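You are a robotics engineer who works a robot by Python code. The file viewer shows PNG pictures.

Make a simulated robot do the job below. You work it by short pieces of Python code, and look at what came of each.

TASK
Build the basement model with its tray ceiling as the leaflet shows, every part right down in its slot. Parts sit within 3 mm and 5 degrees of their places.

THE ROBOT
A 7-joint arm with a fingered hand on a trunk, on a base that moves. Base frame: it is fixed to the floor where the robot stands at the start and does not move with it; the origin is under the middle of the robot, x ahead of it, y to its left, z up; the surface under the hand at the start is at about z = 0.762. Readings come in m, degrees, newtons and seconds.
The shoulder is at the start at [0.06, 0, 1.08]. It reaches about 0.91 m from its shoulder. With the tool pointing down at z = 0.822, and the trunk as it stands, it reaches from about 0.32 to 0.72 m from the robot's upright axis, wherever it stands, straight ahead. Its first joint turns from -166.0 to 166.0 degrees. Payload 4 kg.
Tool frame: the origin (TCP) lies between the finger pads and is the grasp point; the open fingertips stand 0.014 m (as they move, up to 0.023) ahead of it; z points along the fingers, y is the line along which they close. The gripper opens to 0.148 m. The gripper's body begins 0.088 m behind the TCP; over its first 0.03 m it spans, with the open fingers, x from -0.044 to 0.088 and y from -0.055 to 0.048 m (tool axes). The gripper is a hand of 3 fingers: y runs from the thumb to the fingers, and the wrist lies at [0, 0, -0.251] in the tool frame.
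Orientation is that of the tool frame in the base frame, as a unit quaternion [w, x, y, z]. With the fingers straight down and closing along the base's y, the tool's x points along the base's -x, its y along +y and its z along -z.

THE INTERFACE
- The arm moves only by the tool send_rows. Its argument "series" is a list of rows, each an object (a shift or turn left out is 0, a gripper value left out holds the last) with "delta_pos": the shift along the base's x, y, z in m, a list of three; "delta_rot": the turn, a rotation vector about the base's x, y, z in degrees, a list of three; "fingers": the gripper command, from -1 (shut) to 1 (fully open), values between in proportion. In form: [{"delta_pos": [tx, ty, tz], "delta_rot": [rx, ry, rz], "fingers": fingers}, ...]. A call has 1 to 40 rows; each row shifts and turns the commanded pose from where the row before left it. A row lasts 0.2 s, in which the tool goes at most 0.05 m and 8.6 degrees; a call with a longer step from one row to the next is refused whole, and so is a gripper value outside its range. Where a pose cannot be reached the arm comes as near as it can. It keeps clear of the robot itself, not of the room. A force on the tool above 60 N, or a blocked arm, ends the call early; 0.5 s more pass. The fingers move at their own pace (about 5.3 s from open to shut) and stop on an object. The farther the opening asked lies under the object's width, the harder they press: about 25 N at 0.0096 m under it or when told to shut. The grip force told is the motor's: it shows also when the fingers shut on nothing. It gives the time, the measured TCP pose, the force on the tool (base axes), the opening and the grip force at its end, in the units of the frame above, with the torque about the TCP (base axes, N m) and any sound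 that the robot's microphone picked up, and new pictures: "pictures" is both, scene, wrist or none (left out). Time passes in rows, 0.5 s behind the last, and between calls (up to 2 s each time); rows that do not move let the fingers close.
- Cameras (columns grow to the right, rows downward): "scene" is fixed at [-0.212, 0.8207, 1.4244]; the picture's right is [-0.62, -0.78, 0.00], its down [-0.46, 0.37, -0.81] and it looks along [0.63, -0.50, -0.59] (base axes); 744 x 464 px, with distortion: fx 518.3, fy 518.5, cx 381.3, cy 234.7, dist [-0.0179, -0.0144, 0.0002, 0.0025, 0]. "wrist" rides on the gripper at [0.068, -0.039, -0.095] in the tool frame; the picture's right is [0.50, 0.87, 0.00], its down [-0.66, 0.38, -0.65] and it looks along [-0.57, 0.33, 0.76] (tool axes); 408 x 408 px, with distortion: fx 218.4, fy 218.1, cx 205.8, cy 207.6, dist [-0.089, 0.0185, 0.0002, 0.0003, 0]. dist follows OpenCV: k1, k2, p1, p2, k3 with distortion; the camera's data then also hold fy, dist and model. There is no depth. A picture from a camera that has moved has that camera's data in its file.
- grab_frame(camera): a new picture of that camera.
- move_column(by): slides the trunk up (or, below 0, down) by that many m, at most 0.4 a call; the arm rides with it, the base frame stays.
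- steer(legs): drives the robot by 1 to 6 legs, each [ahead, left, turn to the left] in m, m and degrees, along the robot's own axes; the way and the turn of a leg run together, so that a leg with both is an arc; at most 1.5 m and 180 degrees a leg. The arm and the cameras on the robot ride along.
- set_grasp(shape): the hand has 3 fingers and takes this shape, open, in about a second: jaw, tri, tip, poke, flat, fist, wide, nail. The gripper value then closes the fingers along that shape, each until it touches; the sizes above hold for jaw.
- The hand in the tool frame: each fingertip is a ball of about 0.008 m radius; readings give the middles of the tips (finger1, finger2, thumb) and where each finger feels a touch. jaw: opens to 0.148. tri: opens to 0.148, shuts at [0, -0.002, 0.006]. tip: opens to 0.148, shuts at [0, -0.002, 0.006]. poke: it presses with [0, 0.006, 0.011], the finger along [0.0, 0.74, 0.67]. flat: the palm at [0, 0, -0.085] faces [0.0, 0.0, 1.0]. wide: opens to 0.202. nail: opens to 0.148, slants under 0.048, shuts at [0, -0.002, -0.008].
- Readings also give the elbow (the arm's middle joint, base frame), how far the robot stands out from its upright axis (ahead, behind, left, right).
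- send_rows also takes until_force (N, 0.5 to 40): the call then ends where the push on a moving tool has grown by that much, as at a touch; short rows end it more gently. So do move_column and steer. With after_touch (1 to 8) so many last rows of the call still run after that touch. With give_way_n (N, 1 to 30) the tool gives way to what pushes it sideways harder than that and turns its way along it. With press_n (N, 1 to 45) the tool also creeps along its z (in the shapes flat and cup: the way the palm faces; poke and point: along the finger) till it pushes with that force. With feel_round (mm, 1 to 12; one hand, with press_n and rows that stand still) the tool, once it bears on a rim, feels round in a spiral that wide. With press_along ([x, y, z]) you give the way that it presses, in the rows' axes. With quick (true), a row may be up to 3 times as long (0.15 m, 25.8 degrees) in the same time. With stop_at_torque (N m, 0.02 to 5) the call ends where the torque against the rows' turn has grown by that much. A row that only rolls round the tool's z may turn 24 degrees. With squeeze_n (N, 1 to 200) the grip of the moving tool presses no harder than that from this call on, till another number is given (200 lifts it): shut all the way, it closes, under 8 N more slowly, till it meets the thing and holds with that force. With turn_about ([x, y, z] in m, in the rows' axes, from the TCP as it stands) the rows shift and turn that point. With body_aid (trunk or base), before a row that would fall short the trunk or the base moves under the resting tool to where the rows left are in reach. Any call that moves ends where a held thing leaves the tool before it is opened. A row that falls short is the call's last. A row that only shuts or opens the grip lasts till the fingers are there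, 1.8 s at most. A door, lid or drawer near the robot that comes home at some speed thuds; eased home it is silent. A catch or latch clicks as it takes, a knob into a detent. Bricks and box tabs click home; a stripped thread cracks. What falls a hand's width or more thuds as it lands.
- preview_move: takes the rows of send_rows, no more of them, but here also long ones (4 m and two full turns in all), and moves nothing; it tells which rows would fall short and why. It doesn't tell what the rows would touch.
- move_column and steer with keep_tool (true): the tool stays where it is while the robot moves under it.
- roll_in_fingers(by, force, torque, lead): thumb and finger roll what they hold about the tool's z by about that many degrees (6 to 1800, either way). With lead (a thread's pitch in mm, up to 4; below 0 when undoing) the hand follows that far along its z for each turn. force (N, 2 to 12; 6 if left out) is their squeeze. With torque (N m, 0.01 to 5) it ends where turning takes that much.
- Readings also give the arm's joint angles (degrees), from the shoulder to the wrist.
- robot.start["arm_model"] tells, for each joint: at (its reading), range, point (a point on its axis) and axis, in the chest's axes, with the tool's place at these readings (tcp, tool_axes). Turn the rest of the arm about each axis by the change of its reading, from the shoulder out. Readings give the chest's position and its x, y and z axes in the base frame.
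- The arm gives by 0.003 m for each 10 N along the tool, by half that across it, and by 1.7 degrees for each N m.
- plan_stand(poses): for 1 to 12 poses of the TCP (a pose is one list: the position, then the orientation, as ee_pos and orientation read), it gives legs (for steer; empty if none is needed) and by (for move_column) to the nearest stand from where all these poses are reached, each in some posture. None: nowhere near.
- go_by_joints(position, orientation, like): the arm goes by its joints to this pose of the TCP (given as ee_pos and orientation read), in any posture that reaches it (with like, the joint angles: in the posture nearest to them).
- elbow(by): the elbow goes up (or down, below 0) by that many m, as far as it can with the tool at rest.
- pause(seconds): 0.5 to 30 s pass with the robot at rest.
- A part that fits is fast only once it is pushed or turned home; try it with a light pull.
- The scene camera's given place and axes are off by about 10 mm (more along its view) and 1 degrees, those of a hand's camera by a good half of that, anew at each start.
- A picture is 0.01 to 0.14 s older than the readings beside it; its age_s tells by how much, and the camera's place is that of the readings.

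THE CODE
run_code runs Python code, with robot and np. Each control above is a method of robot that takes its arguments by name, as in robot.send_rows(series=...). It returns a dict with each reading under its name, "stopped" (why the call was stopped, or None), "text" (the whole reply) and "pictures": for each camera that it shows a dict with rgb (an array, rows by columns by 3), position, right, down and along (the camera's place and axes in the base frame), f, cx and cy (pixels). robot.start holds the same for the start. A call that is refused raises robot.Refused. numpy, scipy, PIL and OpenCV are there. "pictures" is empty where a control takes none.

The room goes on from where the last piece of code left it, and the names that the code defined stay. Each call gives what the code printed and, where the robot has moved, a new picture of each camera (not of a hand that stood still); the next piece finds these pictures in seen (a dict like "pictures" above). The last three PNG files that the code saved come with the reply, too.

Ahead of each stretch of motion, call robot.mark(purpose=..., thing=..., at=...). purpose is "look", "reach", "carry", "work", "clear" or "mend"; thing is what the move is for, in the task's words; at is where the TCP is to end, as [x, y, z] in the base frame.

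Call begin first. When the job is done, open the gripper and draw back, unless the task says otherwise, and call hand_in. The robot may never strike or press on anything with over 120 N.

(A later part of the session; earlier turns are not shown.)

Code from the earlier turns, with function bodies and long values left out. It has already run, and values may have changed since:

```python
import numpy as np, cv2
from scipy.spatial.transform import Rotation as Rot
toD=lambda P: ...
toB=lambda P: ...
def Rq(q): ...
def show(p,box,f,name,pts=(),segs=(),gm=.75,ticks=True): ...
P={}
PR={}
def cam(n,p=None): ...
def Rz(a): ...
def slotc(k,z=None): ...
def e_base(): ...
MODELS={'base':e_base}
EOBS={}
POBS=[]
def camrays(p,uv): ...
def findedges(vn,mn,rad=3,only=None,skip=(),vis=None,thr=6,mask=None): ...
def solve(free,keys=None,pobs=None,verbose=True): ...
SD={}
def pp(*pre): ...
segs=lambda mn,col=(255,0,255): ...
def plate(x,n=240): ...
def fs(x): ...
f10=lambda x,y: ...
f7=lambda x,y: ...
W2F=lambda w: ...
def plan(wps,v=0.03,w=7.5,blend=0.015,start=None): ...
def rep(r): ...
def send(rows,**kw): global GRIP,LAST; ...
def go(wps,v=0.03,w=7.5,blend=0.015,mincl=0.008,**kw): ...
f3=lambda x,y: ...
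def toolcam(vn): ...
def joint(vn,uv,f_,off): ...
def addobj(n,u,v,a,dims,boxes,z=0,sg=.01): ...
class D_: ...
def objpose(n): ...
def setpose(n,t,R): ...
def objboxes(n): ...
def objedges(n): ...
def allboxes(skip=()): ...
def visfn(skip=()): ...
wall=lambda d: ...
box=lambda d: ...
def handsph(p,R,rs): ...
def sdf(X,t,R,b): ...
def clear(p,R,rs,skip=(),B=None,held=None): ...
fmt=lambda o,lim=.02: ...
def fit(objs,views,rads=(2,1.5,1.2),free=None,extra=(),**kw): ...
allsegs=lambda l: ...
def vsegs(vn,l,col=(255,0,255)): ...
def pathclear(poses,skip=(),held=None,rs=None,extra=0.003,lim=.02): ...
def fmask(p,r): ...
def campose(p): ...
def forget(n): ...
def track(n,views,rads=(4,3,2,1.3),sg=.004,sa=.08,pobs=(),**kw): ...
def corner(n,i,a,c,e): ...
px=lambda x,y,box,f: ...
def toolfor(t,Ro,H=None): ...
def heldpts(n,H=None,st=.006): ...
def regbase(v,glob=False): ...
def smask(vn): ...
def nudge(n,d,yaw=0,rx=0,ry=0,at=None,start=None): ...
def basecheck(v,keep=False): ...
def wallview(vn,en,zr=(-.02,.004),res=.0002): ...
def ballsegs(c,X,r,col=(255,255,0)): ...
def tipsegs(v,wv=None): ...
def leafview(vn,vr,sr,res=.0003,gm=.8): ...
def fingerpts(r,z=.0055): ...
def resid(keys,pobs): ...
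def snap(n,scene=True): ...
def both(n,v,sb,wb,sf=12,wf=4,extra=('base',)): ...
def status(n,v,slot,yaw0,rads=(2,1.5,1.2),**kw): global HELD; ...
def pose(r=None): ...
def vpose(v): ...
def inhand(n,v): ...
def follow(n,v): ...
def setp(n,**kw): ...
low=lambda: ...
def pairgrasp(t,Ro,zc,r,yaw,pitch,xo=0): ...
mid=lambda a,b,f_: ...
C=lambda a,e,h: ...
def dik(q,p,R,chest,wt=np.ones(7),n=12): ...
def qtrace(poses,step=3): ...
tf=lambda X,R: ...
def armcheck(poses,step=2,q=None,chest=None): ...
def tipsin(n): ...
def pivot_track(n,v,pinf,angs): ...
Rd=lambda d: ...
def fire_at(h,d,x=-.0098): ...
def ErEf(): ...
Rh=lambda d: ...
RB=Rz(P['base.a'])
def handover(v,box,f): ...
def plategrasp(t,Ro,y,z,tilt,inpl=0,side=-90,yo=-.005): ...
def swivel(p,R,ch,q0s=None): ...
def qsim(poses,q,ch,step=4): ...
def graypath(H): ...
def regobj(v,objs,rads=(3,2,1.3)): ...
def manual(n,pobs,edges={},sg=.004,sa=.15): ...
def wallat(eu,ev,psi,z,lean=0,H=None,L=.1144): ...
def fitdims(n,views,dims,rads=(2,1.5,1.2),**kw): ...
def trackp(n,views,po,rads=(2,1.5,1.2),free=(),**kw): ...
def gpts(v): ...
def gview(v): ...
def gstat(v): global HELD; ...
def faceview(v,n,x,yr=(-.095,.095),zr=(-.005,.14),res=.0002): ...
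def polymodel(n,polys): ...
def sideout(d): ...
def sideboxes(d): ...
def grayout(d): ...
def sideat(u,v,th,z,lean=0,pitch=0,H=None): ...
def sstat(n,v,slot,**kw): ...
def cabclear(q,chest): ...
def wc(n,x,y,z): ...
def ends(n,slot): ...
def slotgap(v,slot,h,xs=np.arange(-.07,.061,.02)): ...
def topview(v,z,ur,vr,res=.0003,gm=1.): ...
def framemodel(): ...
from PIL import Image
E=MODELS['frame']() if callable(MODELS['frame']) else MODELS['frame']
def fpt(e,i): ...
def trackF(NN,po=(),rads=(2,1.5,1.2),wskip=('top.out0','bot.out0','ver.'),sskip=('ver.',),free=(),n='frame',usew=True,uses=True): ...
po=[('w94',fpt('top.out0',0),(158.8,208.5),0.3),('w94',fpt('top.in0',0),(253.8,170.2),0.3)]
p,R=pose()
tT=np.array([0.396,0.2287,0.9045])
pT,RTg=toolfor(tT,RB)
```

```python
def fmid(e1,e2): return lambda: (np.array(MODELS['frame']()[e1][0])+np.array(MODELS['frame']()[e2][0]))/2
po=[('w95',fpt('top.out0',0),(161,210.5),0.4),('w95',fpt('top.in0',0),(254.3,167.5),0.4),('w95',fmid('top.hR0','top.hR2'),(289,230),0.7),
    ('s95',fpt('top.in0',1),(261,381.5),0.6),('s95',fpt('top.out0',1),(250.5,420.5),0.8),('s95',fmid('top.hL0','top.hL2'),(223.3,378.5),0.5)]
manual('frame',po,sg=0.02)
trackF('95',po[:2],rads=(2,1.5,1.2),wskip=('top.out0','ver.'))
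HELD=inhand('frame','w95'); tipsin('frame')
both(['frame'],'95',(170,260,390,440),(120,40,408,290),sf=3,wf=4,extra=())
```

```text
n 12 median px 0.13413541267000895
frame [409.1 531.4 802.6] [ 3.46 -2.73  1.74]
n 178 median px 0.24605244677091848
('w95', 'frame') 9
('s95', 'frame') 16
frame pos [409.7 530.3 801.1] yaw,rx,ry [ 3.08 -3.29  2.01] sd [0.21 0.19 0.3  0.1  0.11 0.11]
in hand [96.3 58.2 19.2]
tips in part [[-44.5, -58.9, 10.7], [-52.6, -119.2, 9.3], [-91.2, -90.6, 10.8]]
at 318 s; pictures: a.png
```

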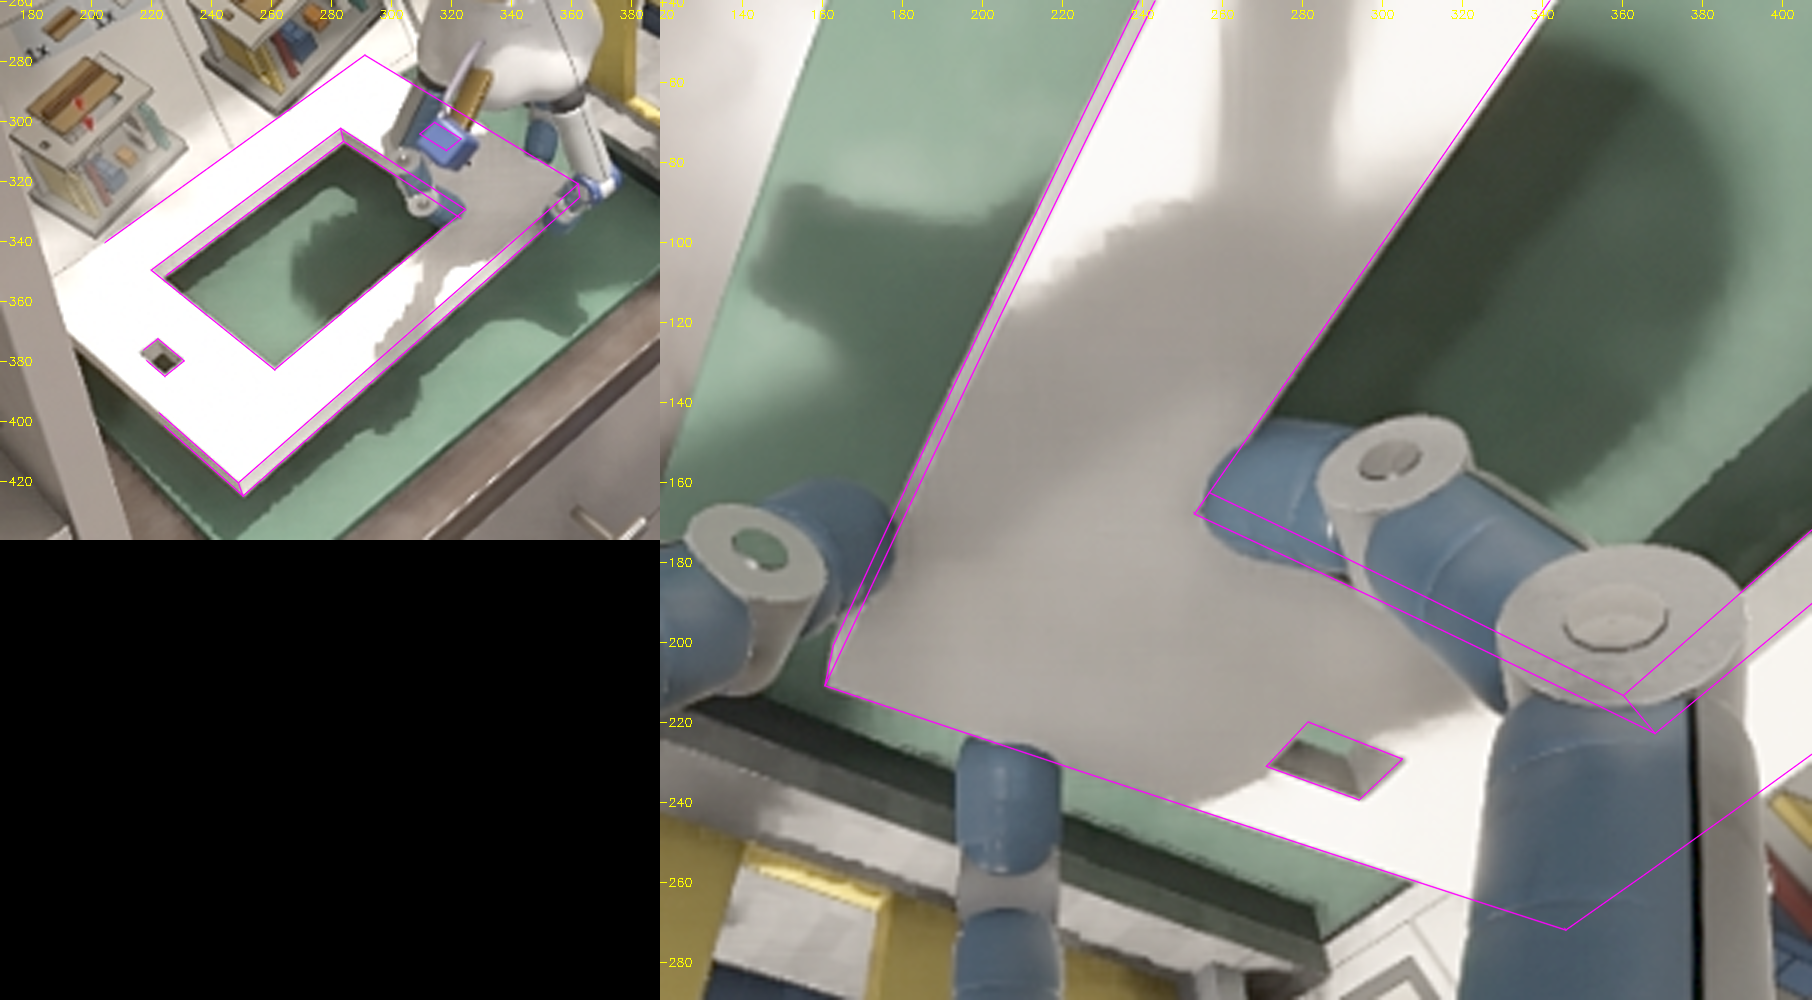

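```python
r_=robot.pause(seconds=1.0); LAST=r_
print({k:r_[k] for k in ('time','ft_force','ft_torque','fingertips','touch','grip_force') if k in r_}, r_.get('mean force'))
snap('w96'); snap('s96'); follow('frame','w96')
trackF('96',rads=(2,1.5,1.2),wskip=('top.out0','ver.'))
H96=inhand('frame','w96'); tipsin('frame')
a_=cam('w95')['rgb'].astype(float); b_=cam('w96')['rgb'].astype(float)
c_=cam('s95')['rgb'].astype(float); d_=cam('s96')['rgb'].astype(float)
Image.fromarray(np.hstack([np.clip(128+2*(b_-a_),0,255),np.clip(128+2*(d_-c_),0,255)[56:,100:500]]).astype(np.uint8)).resize((1616,816)).save('a.png')
```

```text
{'time': 319.0, 'ft_force': [-0.5, 0.7, -1.6], 'ft_torque': [-0.16, 0.08, -0.01], 'fingertips': [[0.0338, 0.0182, 0.0059], [-0.0259, 0.0142, 0.0053], [0.0004, -0.0262, 0.004]], 'touch': [[0.0299, 0.0178, 0.0064], [-0.0211, 0.0146, 0.0047], [-0.0001, -0.0215, 0.0044]], 'grip_force': 14.0} [0.09, -0.25, -1.48]
n 171 median px 0.21762152272993662
('w96', 'frame') 9
('s96', 'frame') 16
frame pos [411.7 529.3 801.4] yaw,rx,ry [ 1.99 -2.93  2.5 ] sd [0.24 0.2  0.32 0.11 0.11 0.12]
in hand [95.3 60.1 18.7]
tips in part [[-45.2, -59.6, 10.1], [-52.2, -119.0, 9.1], [-91.3, -90.7, 10.0]]
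at 319 s; pictures: scene, wrist, a.png
```

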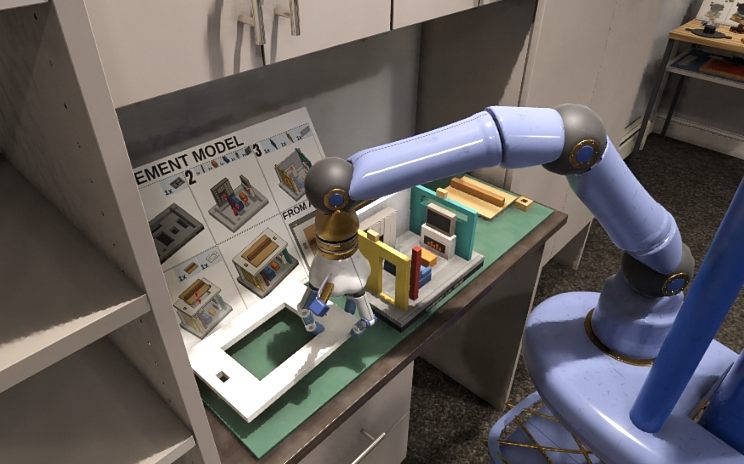

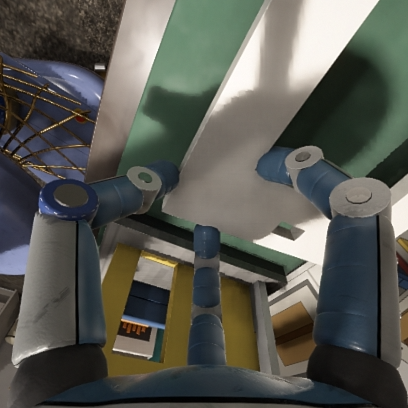

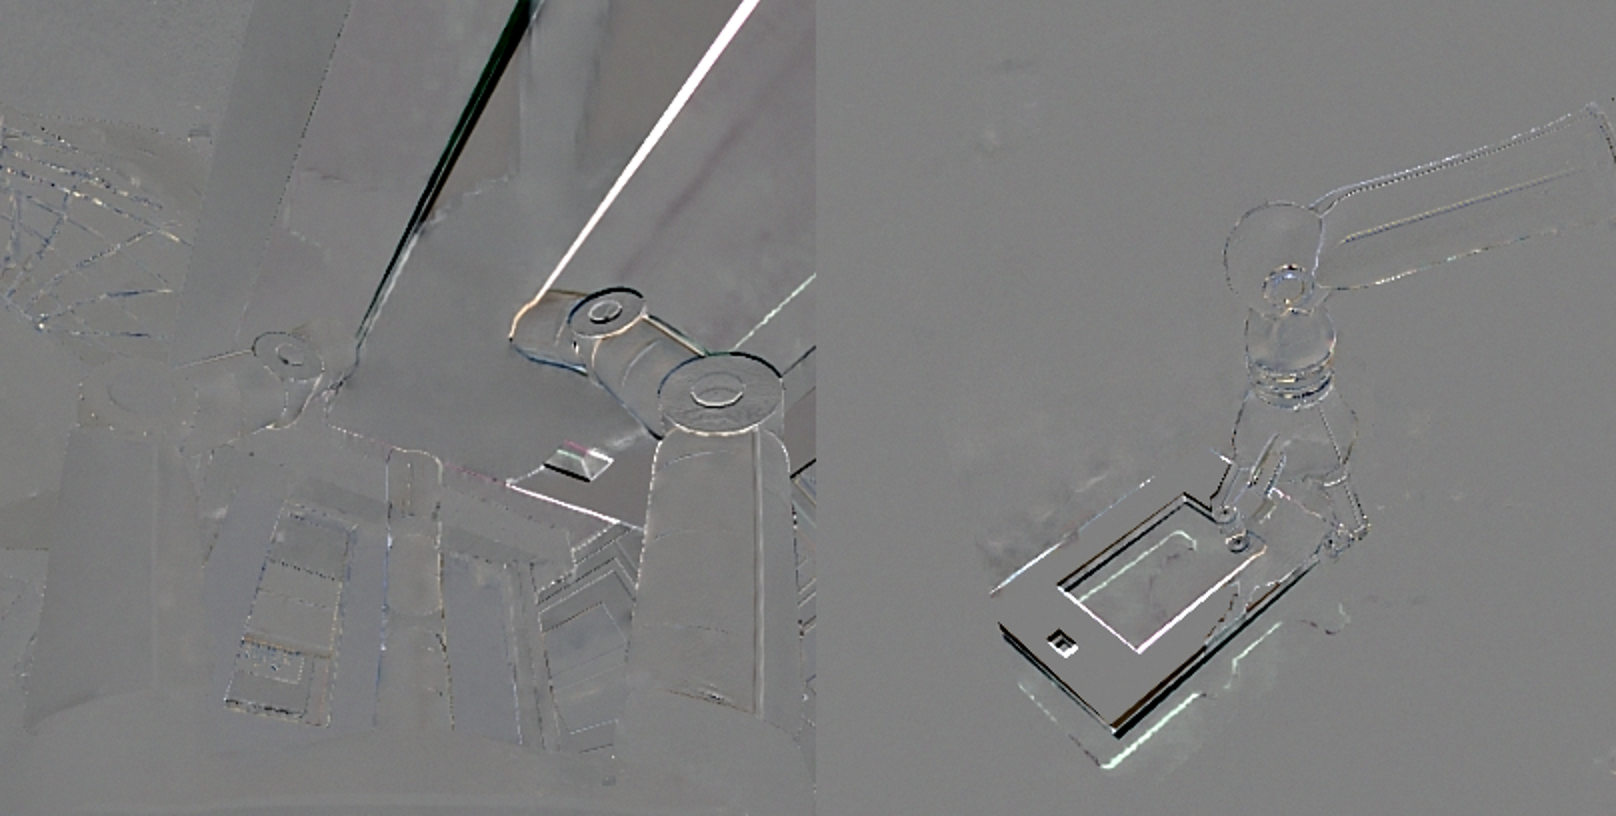

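```python
HELD=H96
basecheck('s96')
print(list(MODELS['yel']().keys()))
show(cam('s96'),(345,175,485,320),8,'a.png',segs=vsegs('s96',['yel','teal','gray','post']),gm=0.8)
show(cam('s96'),(345,175,485,320),8,'b.png',gm=0.8)
```

```text
base shift mm,mm,mrad [ 0.12  0.07 -1.68]
['p0.0.0f', 'p0.0.0b', 'bot.0x', 'p0.1.1f', 'p0.1.1b', 'p0.1x', 'p0.2.2f', 'p0.2.2b', 'p0.2x', 'p0.3.3f', 'p0.3.3b', 'p0.3x', 'p0.4.4f', 'p0.4.4b', 'p0.4x', 'p0.5.5f', 'p0.5.5b', 'p0.5x', 'p0.6.6f', 'p0.6.6b', 'p0.6x', 'bot.7f', 'bot.7b', 'bot.7x', 'p0.8.8f', 'p0.8.8b', 'bot.8x', 'p0.9.9f', 'p0.9.9b', 'p0.9x', 'p0.10.10f', 'p0.10.10b', 'p0.10x', 'bot.11f', 'bot.11b', 'bot.11x', 'p1.0.0f', 'p1.0.0b', 'p1.0x', 'p1.1.1f', 'p1.1.1b', 'p1.1x', 'p1.2.2f', 'p1.2.2b', 'p1.2x', 'p1.3.3f', 'p1.3.3b', 'p1.3x']
at 319 s; pictures: a.png, b.png
```

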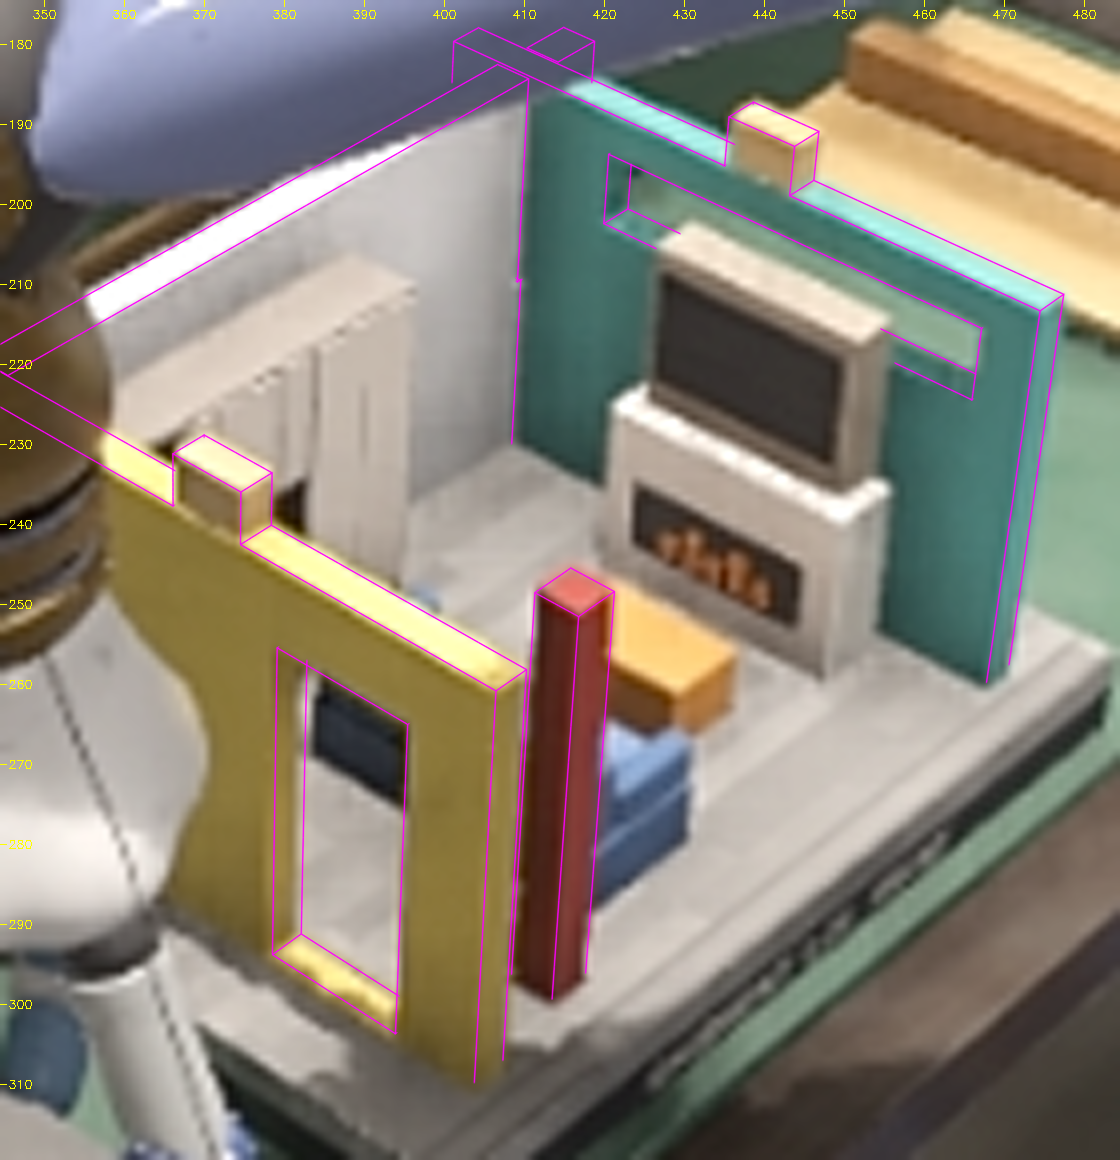

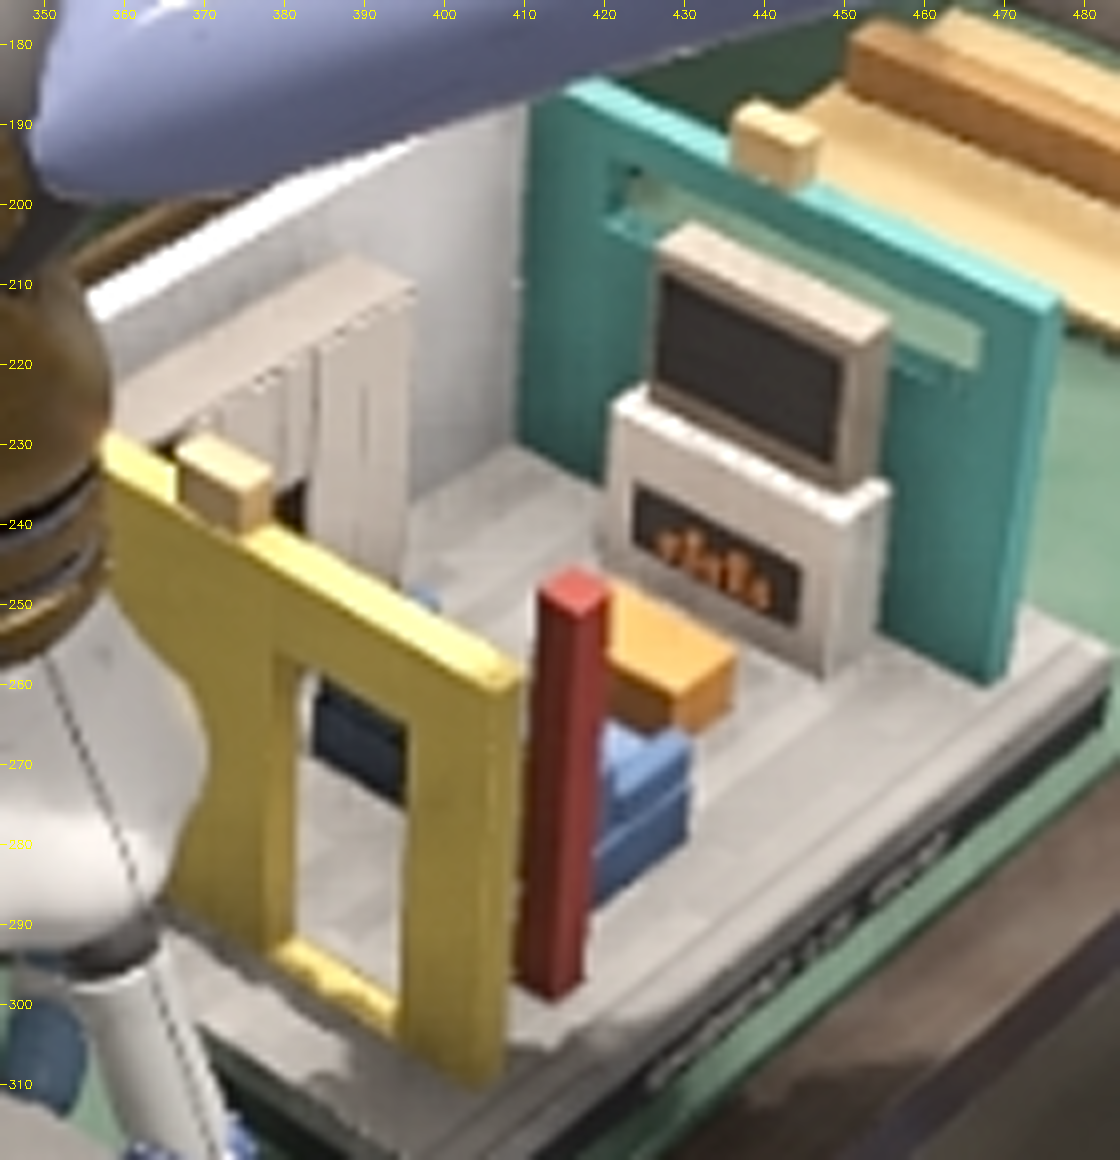

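```python
def tabc(n):
    t,Ro=objpose(n); return t+Ro@np.array([0,P[n+'.ty'],P[n+'.h']+P[n+'.th']])
print(tabc('yel'),tabc('teal'))
Ps=dict(P)
for n in ('yel','teal'):
    forget(n)
    ks=[n+'.'+k for k in ('u','v','a')]
    for k in ks: PR[k]=(P[k],0.002 if k[-1] in 'uv' else 0.01)
    for only in (None,('p0.2','p0.3','p0.4','p0.5x')):
        for r in (1.5,1.2):
            keys=[]
            for v_ in ('s94','s95','s96'):
                findedges(v_,n,rad=r,only=only,skip=('bot',),vis=visfn()); keys.append((v_,n))
            solve(ks if only is None else ks[:2],keys=keys,pobs=[],verbose=(r==1.2))
        print(n,only,np.round(tabc(n)*1000,2),np.degrees(P[n+'.a'])-90)
    forget(n)
TL,TR=tabc('yel'),tabc('teal')
P.update(Ps)
```

```text
[0.3951 0.323  0.918 ] [0.3973 0.1341 0.9181]
n 276 median px 0.36590177218633635
yel None [395.16 322.82 918.02] 0.26509231633900754
n 48 median px 0.22485989338301132
yel ('p0.2', 'p0.3', 'p0.4', 'p0.5x') [395.39 322.44 918.02] 0.26509231633900754
n 333 median px 0.16053137602022693
teal None [396.88 134.06 918.1 ] 0.38806077904510516
n 44 median px 0.16084597701272774
teal ('p0.2', 'p0.3', 'p0.4', 'p0.5x') [397.04 133.42 918.1 ] 0.38806077904510516
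at 319 s; pictures: none, as the robot has not moved
```

```python
tT=np.array([0.396,0.2287,0.9045])
w1=toolfor([0.398,0.515,0.938],RB); w2=toolfor([0.396,0.245,0.938],RB); w3=toolfor([0.396,0.2287,0.929],RB)
wps=[w1,w2,w3]
rows,poses=plan(wps,v=0.024,w=3,blend=0.02)
qtrace(poses,2)
pathclear(poses,skip=('frame',),held=heldpts('frame'),rs=[.039,.03,.026],lim=0.04)
print(w3)
```

```text
1 [-62.  34.   1.  66.  -1.  81.  56.] 0.0 elbow [0.16 0.17 1.12] wrist [0.35 0.44 1.1 ] cab 97
3 [-62.  31.   0.  63.  -1.  85.  56.] 0.0 elbow [0.15 0.16 1.13] wrist [0.34 0.43 1.15] cab 69
5 [-62.  29.   0.  60.  -1.  90.  57.] 0.0 elbow [0.14 0.15 1.14] wrist [0.33 0.42 1.19] cab 43
7 [-61.  23.  -0.  66.  -0.  89.  55.] 0.0 elbow [0.13 0.13 1.16] wrist [0.33 0.38 1.2 ] cab 44
9 [-58.  16.  -1.  76.  -0.  86.  51.] 0.0 elbow [0.11 0.09 1.18] wrist [0.33 0.34 1.2 ] cab 56
11 [-55.  10.  -2.  84.   0.  84.  47.] 0.0 elbow [0.09 0.06 1.19] wrist [0.33 0.29 1.2 ] cab 56
13 [-52.   4.  -4.  91.   0.  82.  42.] 0.0 elbow [0.08 0.04 1.2 ] wrist [0.33 0.25 1.2 ] cab 57
15 [-50.  -0.  -7.  97.   0.  82.  37.] 0.0 elbow [0.06 0.01 1.2 ] wrist [0.33 0.2  1.2 ] cab 57
17 [-47.  -4. -10. 101.  -0.  81.  31.] 0.0 elbow [ 0.04 -0.    1.2 ] wrist [0.32 0.15 1.2 ] cab 37
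19 [-45.  -6. -12. 105.  -1.  80.  28.] 0.0 elbow [ 0.03 -0.01  1.2 ] wrist [0.32 0.13 1.19] cab 33
clear: teal:held@19 10.9 yel:held@19 11.0 room:held@0 22.9 gray:held@19 24.6 leaf:held@0 25.0 post:held@19 26.3 fire:held@19 38.6 tv:held@19 39.7
(array([0.3318, 0.1354, 0.9436]), array([[ 0.0389,  0.9989,  0.0276],
       [ 0.9989, -0.0396,  0.0242],
       [ 0.0253,  0.0267, -0.9993]]))
at 319 s; pictures: none, as the robot has not moved
```

```python
TL=np.array([0.3953,0.3227,0.918]); TR=np.array([0.3970,0.1338,0.918])
tT=(TL+TR)/2; tT[2]=0.9045
w3=toolfor(tT+[0,0,0.0245],RB); wps=[w1,w2,w3]
robot.mark(purpose='carry',thing='ceiling frame',at=toB(toolfor(tT,RB)[0]).tolist())
go(wps,v=0.024,w=3,blend=0.02)
snap('w97'); snap('s97'); follow('frame','w97')
both(['frame','teal','yel'],'97',(290,140,510,330),(0,0,408,408),sf=4,wf=2,extra=('base',))
```

```text
rows 20 cabinet mm [111  81  56  38  55  56  56  56  48  33] min 33 ik err 0.0 q [-45.  -7. -12. 105.  -1.  80.  28.]
t 323.5 stop: None | pos [331.5 134.5 944. ] yaw -92.3 zaxis [ 0.031   0.0284 -0.9991] F [-0.2 -0.6 -1.6] T [-0.14  0.11 -0.02] w 0.0499 grip 14.2
   tips [[34.3, 19.1, 5.7], [-26.7, 15.0, 5.1], [-0.4, -26.6, 3.6]] q [-43.3, -7.2, -9.9, 105.2, -0.6, 79.4, 27.9] chest z 0.8655 cab 35
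    ['touch: [[0.0296, 0.0176, 0.0046], [-0.021, 0.0142, 0.005], [0.0, -0.0207, 0.0043]]', "joints allow a turn about the tool's z of: [140.0, -200.0]"]
at 323 s; pictures: scene, wrist, a.png
```

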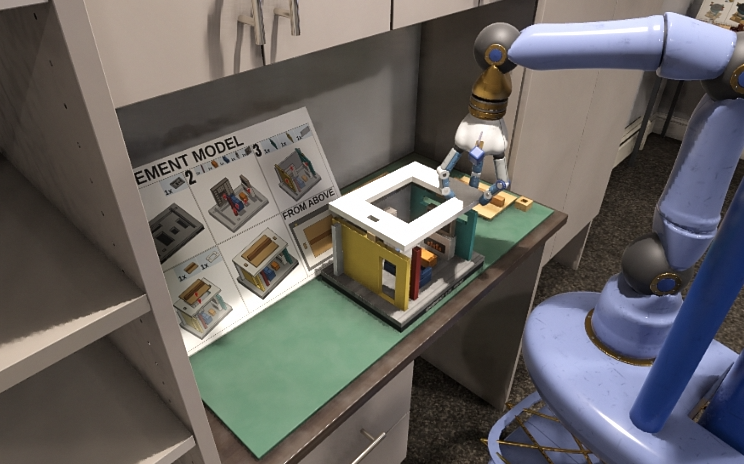

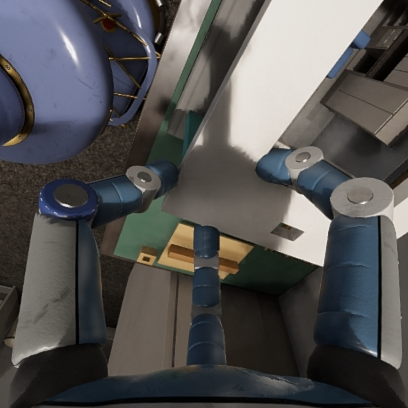

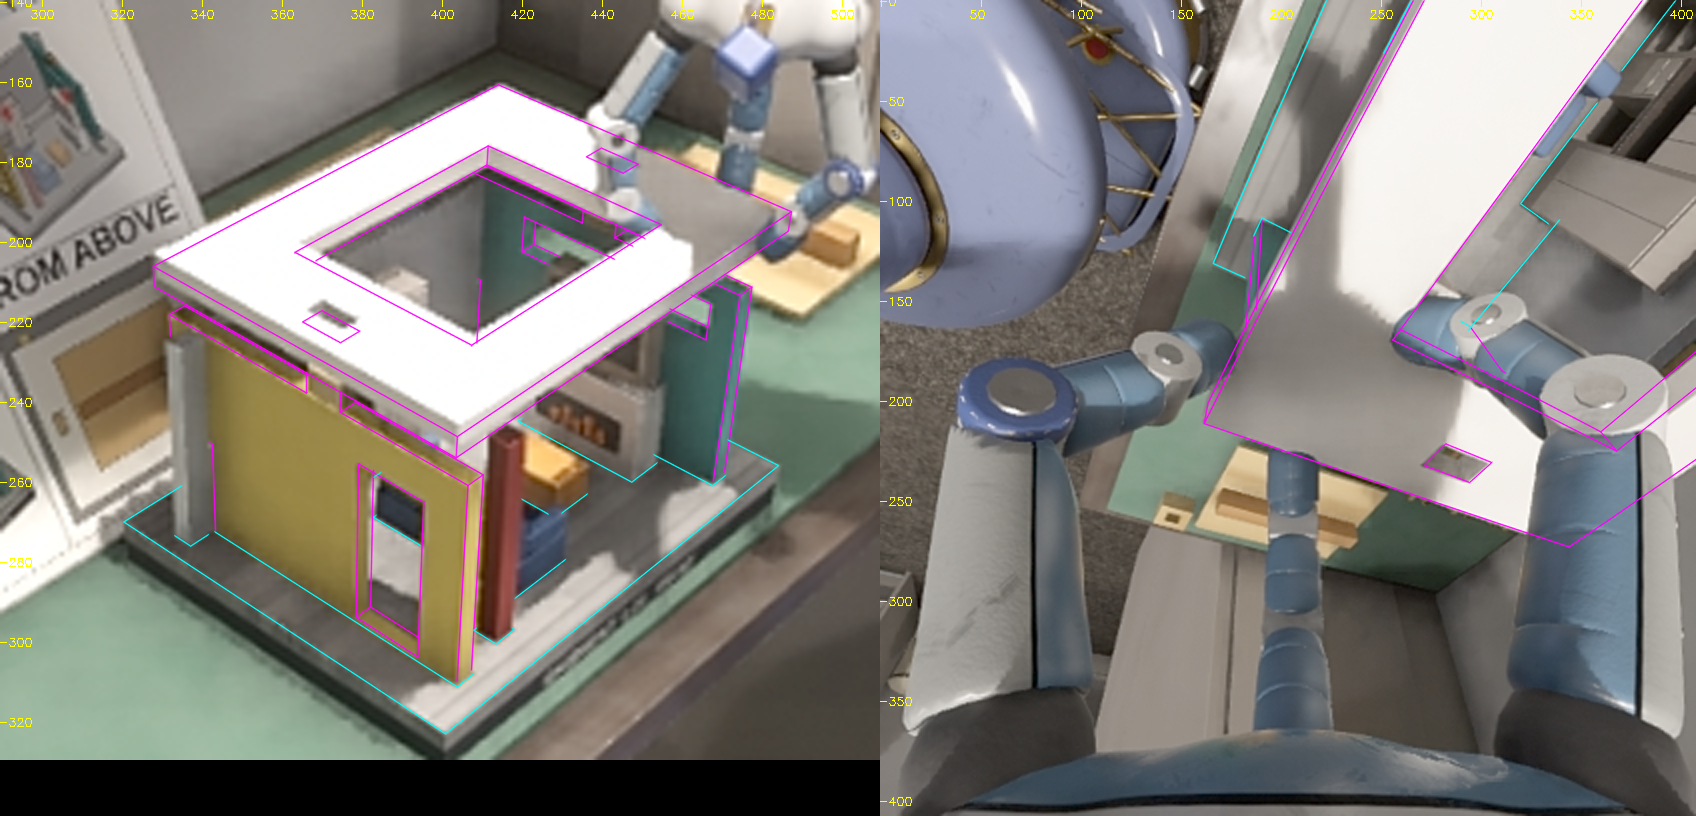

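```python
def holes():
    t,Ro=objpose('frame')
    hL=t+Ro@[0,P['frame.hc'],0]; hR=t+Ro@[0,-P['frame.hc'],0]
    print('hole-tab mm  L',np.round((hL-TL)*1000,2),' R',np.round((hR-TR)*1000,2))
    return hL,hR
po=[('w97',fpt('top.out0',0),(161.3,210.3),0.6),('w97',fmid('top.hR0','top.hR2'),(287.7,231),0.7),
    ('s97',fpt('top.in0',1),(407.5,224),0.6),('s97',fpt('top.out2',1),(414,160.7),0.8),('s97',fmid('top.hL0','top.hL2'),(372.5,218.2),0.5)]
manual('frame',po,sg=0.003)
trackF('97',rads=(2,1.5,1.2),wskip=('top.out0','ver.'))
H97=inhand('frame','w97'); tipsin('frame'); holes()
both(['frame'],'97',(320,150,500,265),(140,0,408,270),sf=6,wf=3,extra=('yel','teal'))
```

```text
n 10 median px 0.17680103609345044
frame [396.2 228.  932.3] [ 0.53  1.83 -0.43]
n 192 median px 0.18223625261558576
('w97', 'frame') 8
('s97', 'frame') 16
frame pos [395.5 228.  932.8] yaw,rx,ry [ 0.43  1.74 -0.5 ] sd [0.21 0.26 0.25 0.12 0.06 0.11]
in hand [95.1 59.4 16. ]
tips in part [[-43.3, -58.8, 9.4], [-50.3, -119.6, 10.0], [-90.6, -91.4, 10.4]]
hole-tab mm  L [-0.57  0.22 17.73]  R [-0.83 -0.79 11.97]
at 323 s; pictures: a.png
```

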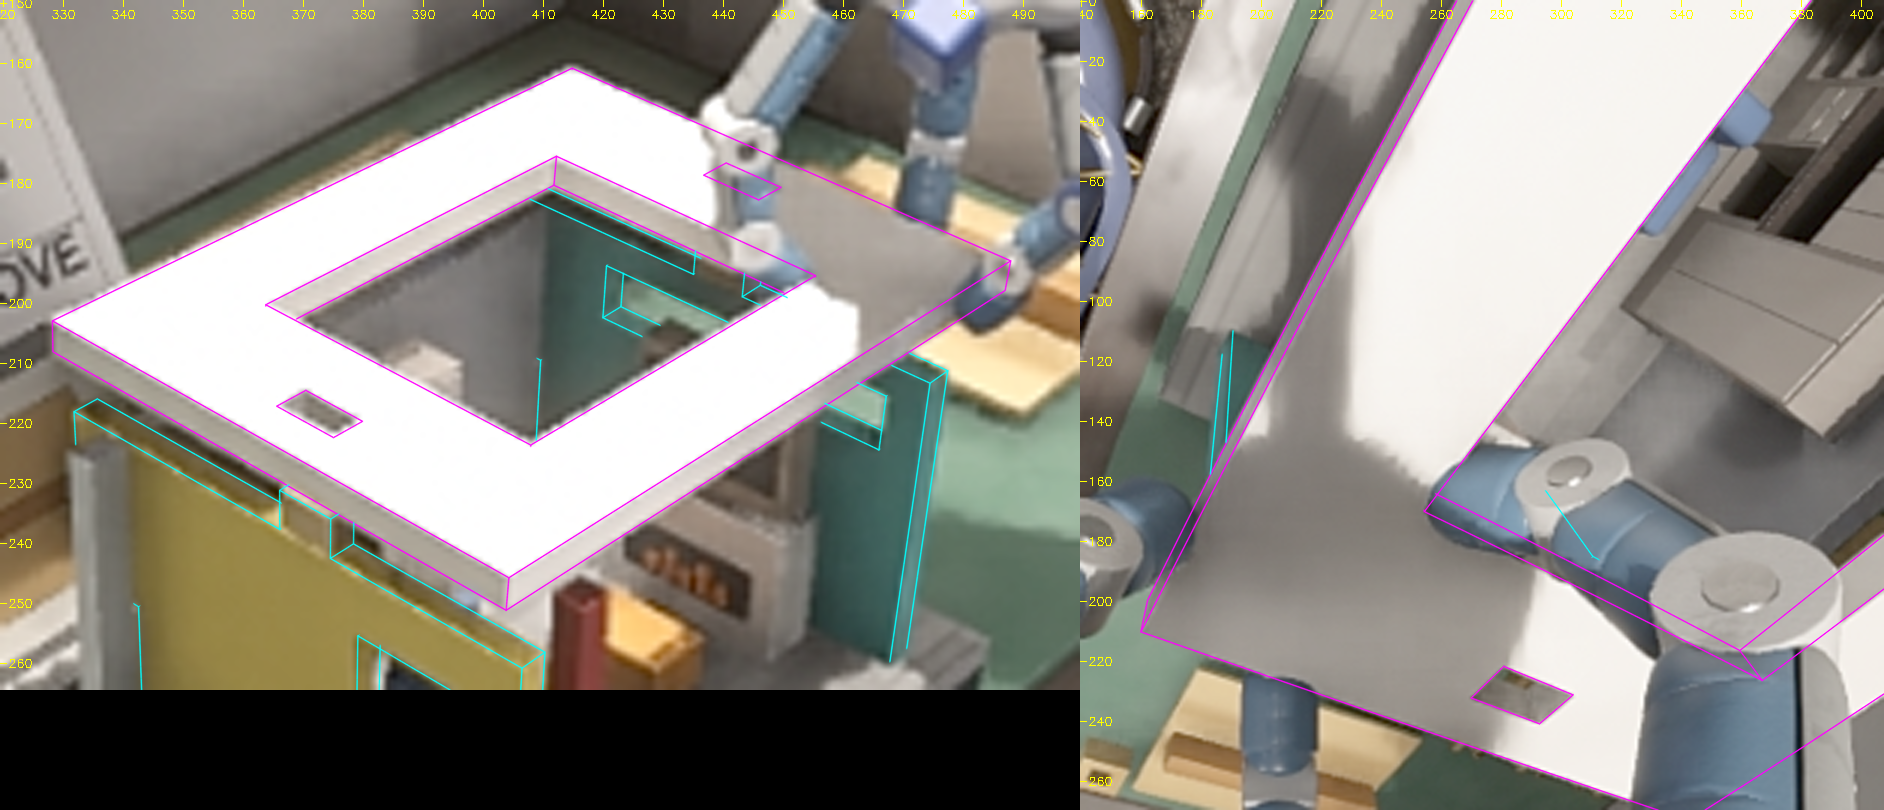

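```python
HELD=H97
def Rfr(rx=0,ry=0,yaw=None):
    if yaw is None: yaw=np.degrees(np.arctan2(-(TL[0]-TR[0]),TL[1]-TR[1]))
    return Rot.from_rotvec(np.radians([rx,ry,0])).as_matrix()@Rz(np.radians(yaw))
tgt=toolfor(tT+[0,0,0.0135+0.0035],Rfr(0.5,0))
go([tgt],v=0.004,w=1)
def stF(NN,rads=(2,1.5,1.2)):
    global HELD
    snap('w'+NN); snap('s'+NN); follow('frame','w'+NN)
    trackF(NN,rads=rads,wskip=('top.out0','ver.'))
    HELD=inhand('frame','w'+NN); tipsin('frame'); holes()
    both(['frame'],NN,(320,155,500,270),(140,0,408,270),sf=6,wf=3,extra=('yel','teal'))
stF('98')
show(cam('w98'),(260,210,320,250),16,'b.png',segs=vsegs('w98',['frame'])+[],gm=0.8)
```

```text
rows 5 cabinet mm [34 36 37] min 34 ik err 0.0 q [-44.  -6. -10. 105.  -1.  79.  28.]
t 325.0 stop: None | pos [331.7 136.  935.7] yaw -92.4 zaxis [ 0.0195  0.011  -0.9998] F [ 0.   0.2 -2.1] T [-0.13  0.09 -0.02] w 0.0499 grip 13.6
   tips [[34.3, 19.1, 5.7], [-26.0, 16.0, 4.5], [0.8, -26.8, 5.4]] q [-43.4, -6.0, -9.6, 105.5, -1.0, 79.2, 28.3] chest z 0.8655 cab 37
    ['touch: [[0.0305, 0.018, 0.0052], [-0.0211, 0.0157, 0.0049], [0.0002, -0.0212, 0.0054]]', "joints allow a turn about the tool's z of: [140.0, -200.0]"]
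n 189 median px 0.18807581716681934
('w98', 'frame') 7
('s98', 'frame') 16
frame pos [394.9 230.3 923. ] yaw,rx,ry [0.67 0.47 0.09] sd [0.21 0.26 0.25 0.11 0.07 0.11]
in hand [96.  59.1 15.1]
tips in part [[-43.1, -59.8, 8.4], [-49.1, -119.8, 9.5], [-90.5, -91.0, 7.7]]
hole-tab mm  L [-1.52  2.63  5.8 ]  R [-1.    1.55  4.25]
at 325 s; pictures: scene, wrist, a.png, b.png
```

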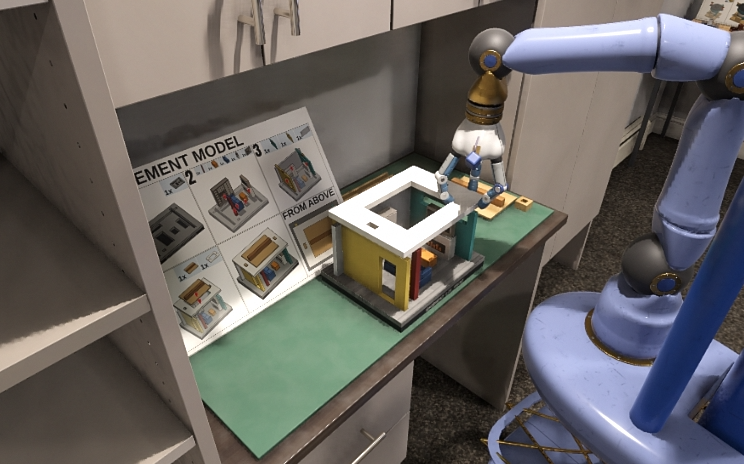

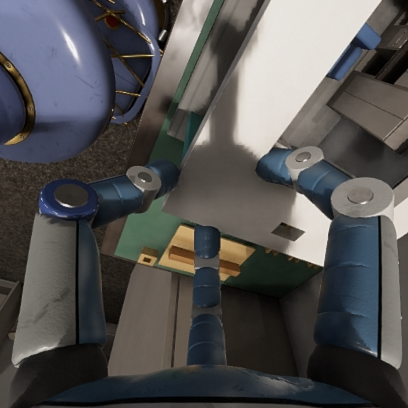

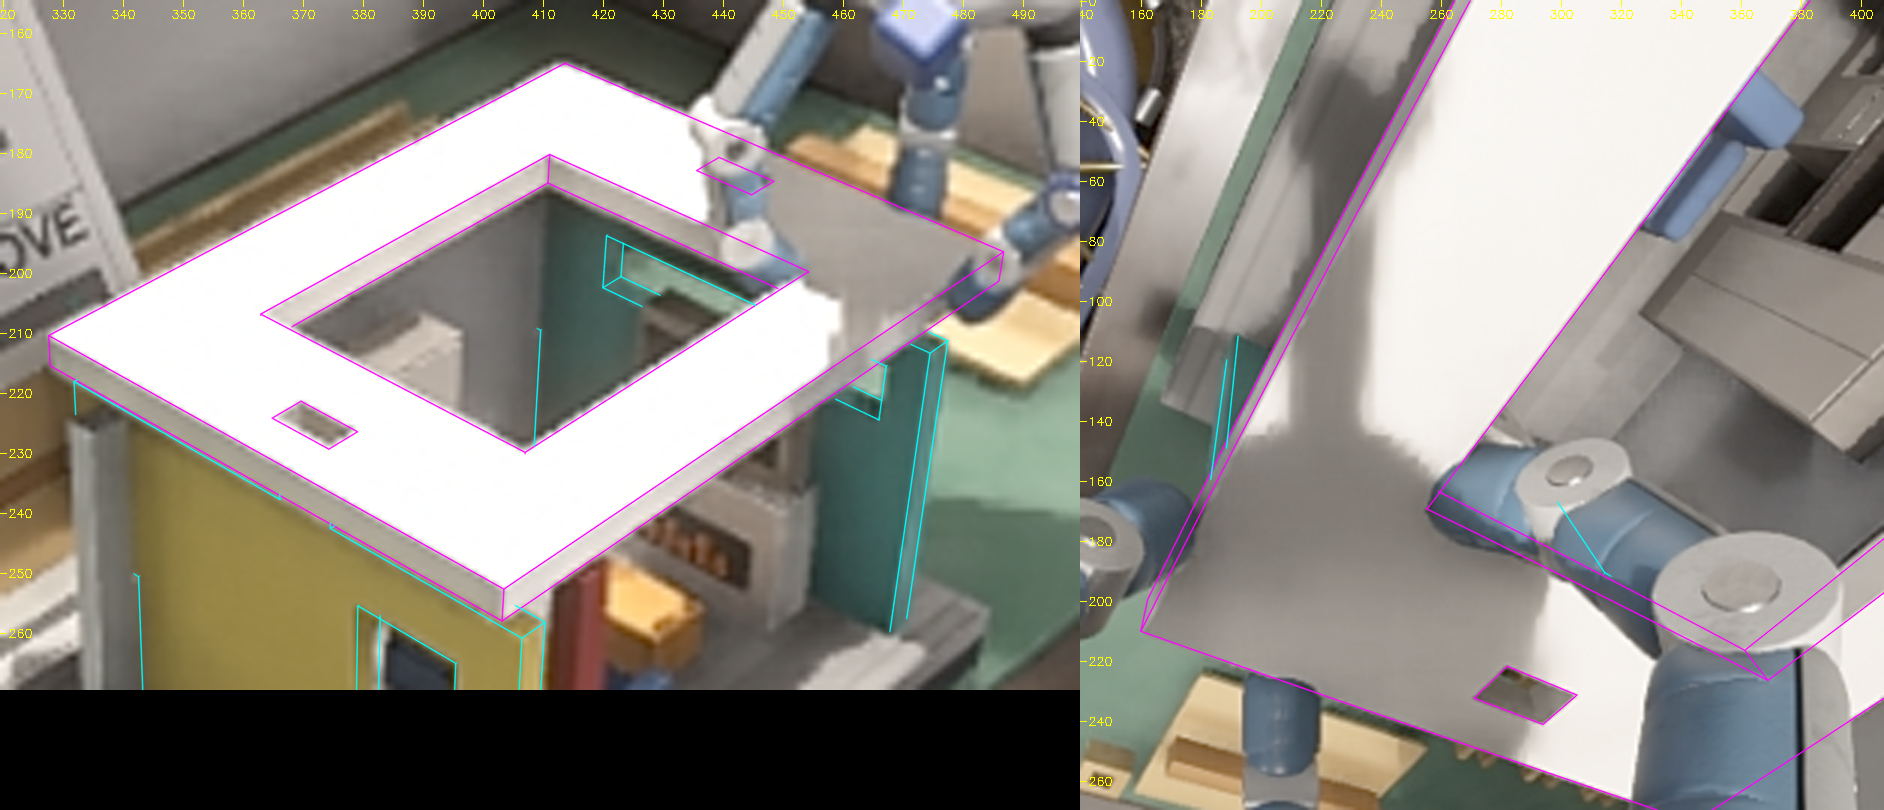

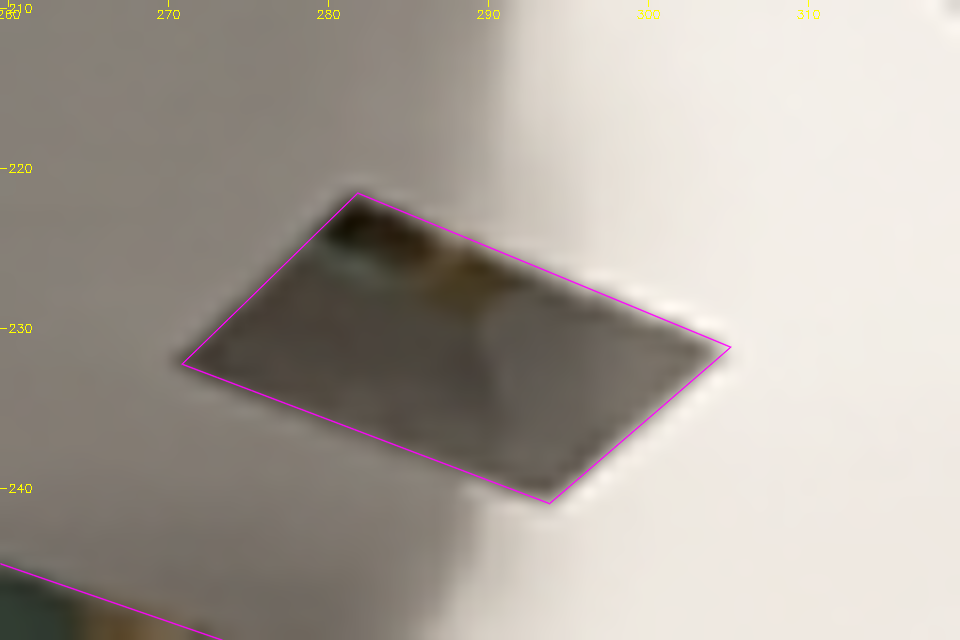

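```python
print(LAST['ee_pos'], toD(np.array(LAST['ee_pos'])), vpose('w98')[0], pose()[0])
regobj('w98',['base','teal','fire','sofa'],rads=(2,1.5,1.2))
trackF('98',rads=(1.5,1.2),wskip=('top.out0','ver.')); holes(); inhand('frame','w98')
show(cam('w98'),(130,0,408,280),4,'a.png',segs=vsegs('w98',['frame'])+vsegs('w98',['base','teal','fire','sofa','tv','tray'],col=(0,255,255)),gm=0.7)
```

```text
[0.3095, 0.1808, 0.9357] [0.3317 0.136  0.9357] [0.3321 0.1364 0.936 ] [0.3321 0.1364 0.936 ]
w98.tx 0.6±0.3; w98.rx 0.8±1.1; w98.ty 0.2±0.3; w98.ry 1.1±1.1; w98.tz 0.5±0.2; w98.rz 1.2±1.0
n 186 median px 0.22567738289108785
('w98', 'frame') 7
('s98', 'frame') 16
frame pos [395.  230.6 923.2] yaw,rx,ry [0.75 0.48 0.14] sd [0.24 0.28 0.27 0.11 0.07 0.11]
hole-tab mm  L [-1.53  2.9   5.96]  R [-0.73  1.82  4.36]
in hand [96.3 59.2 15. ]
at 325 s; pictures: a.png
```

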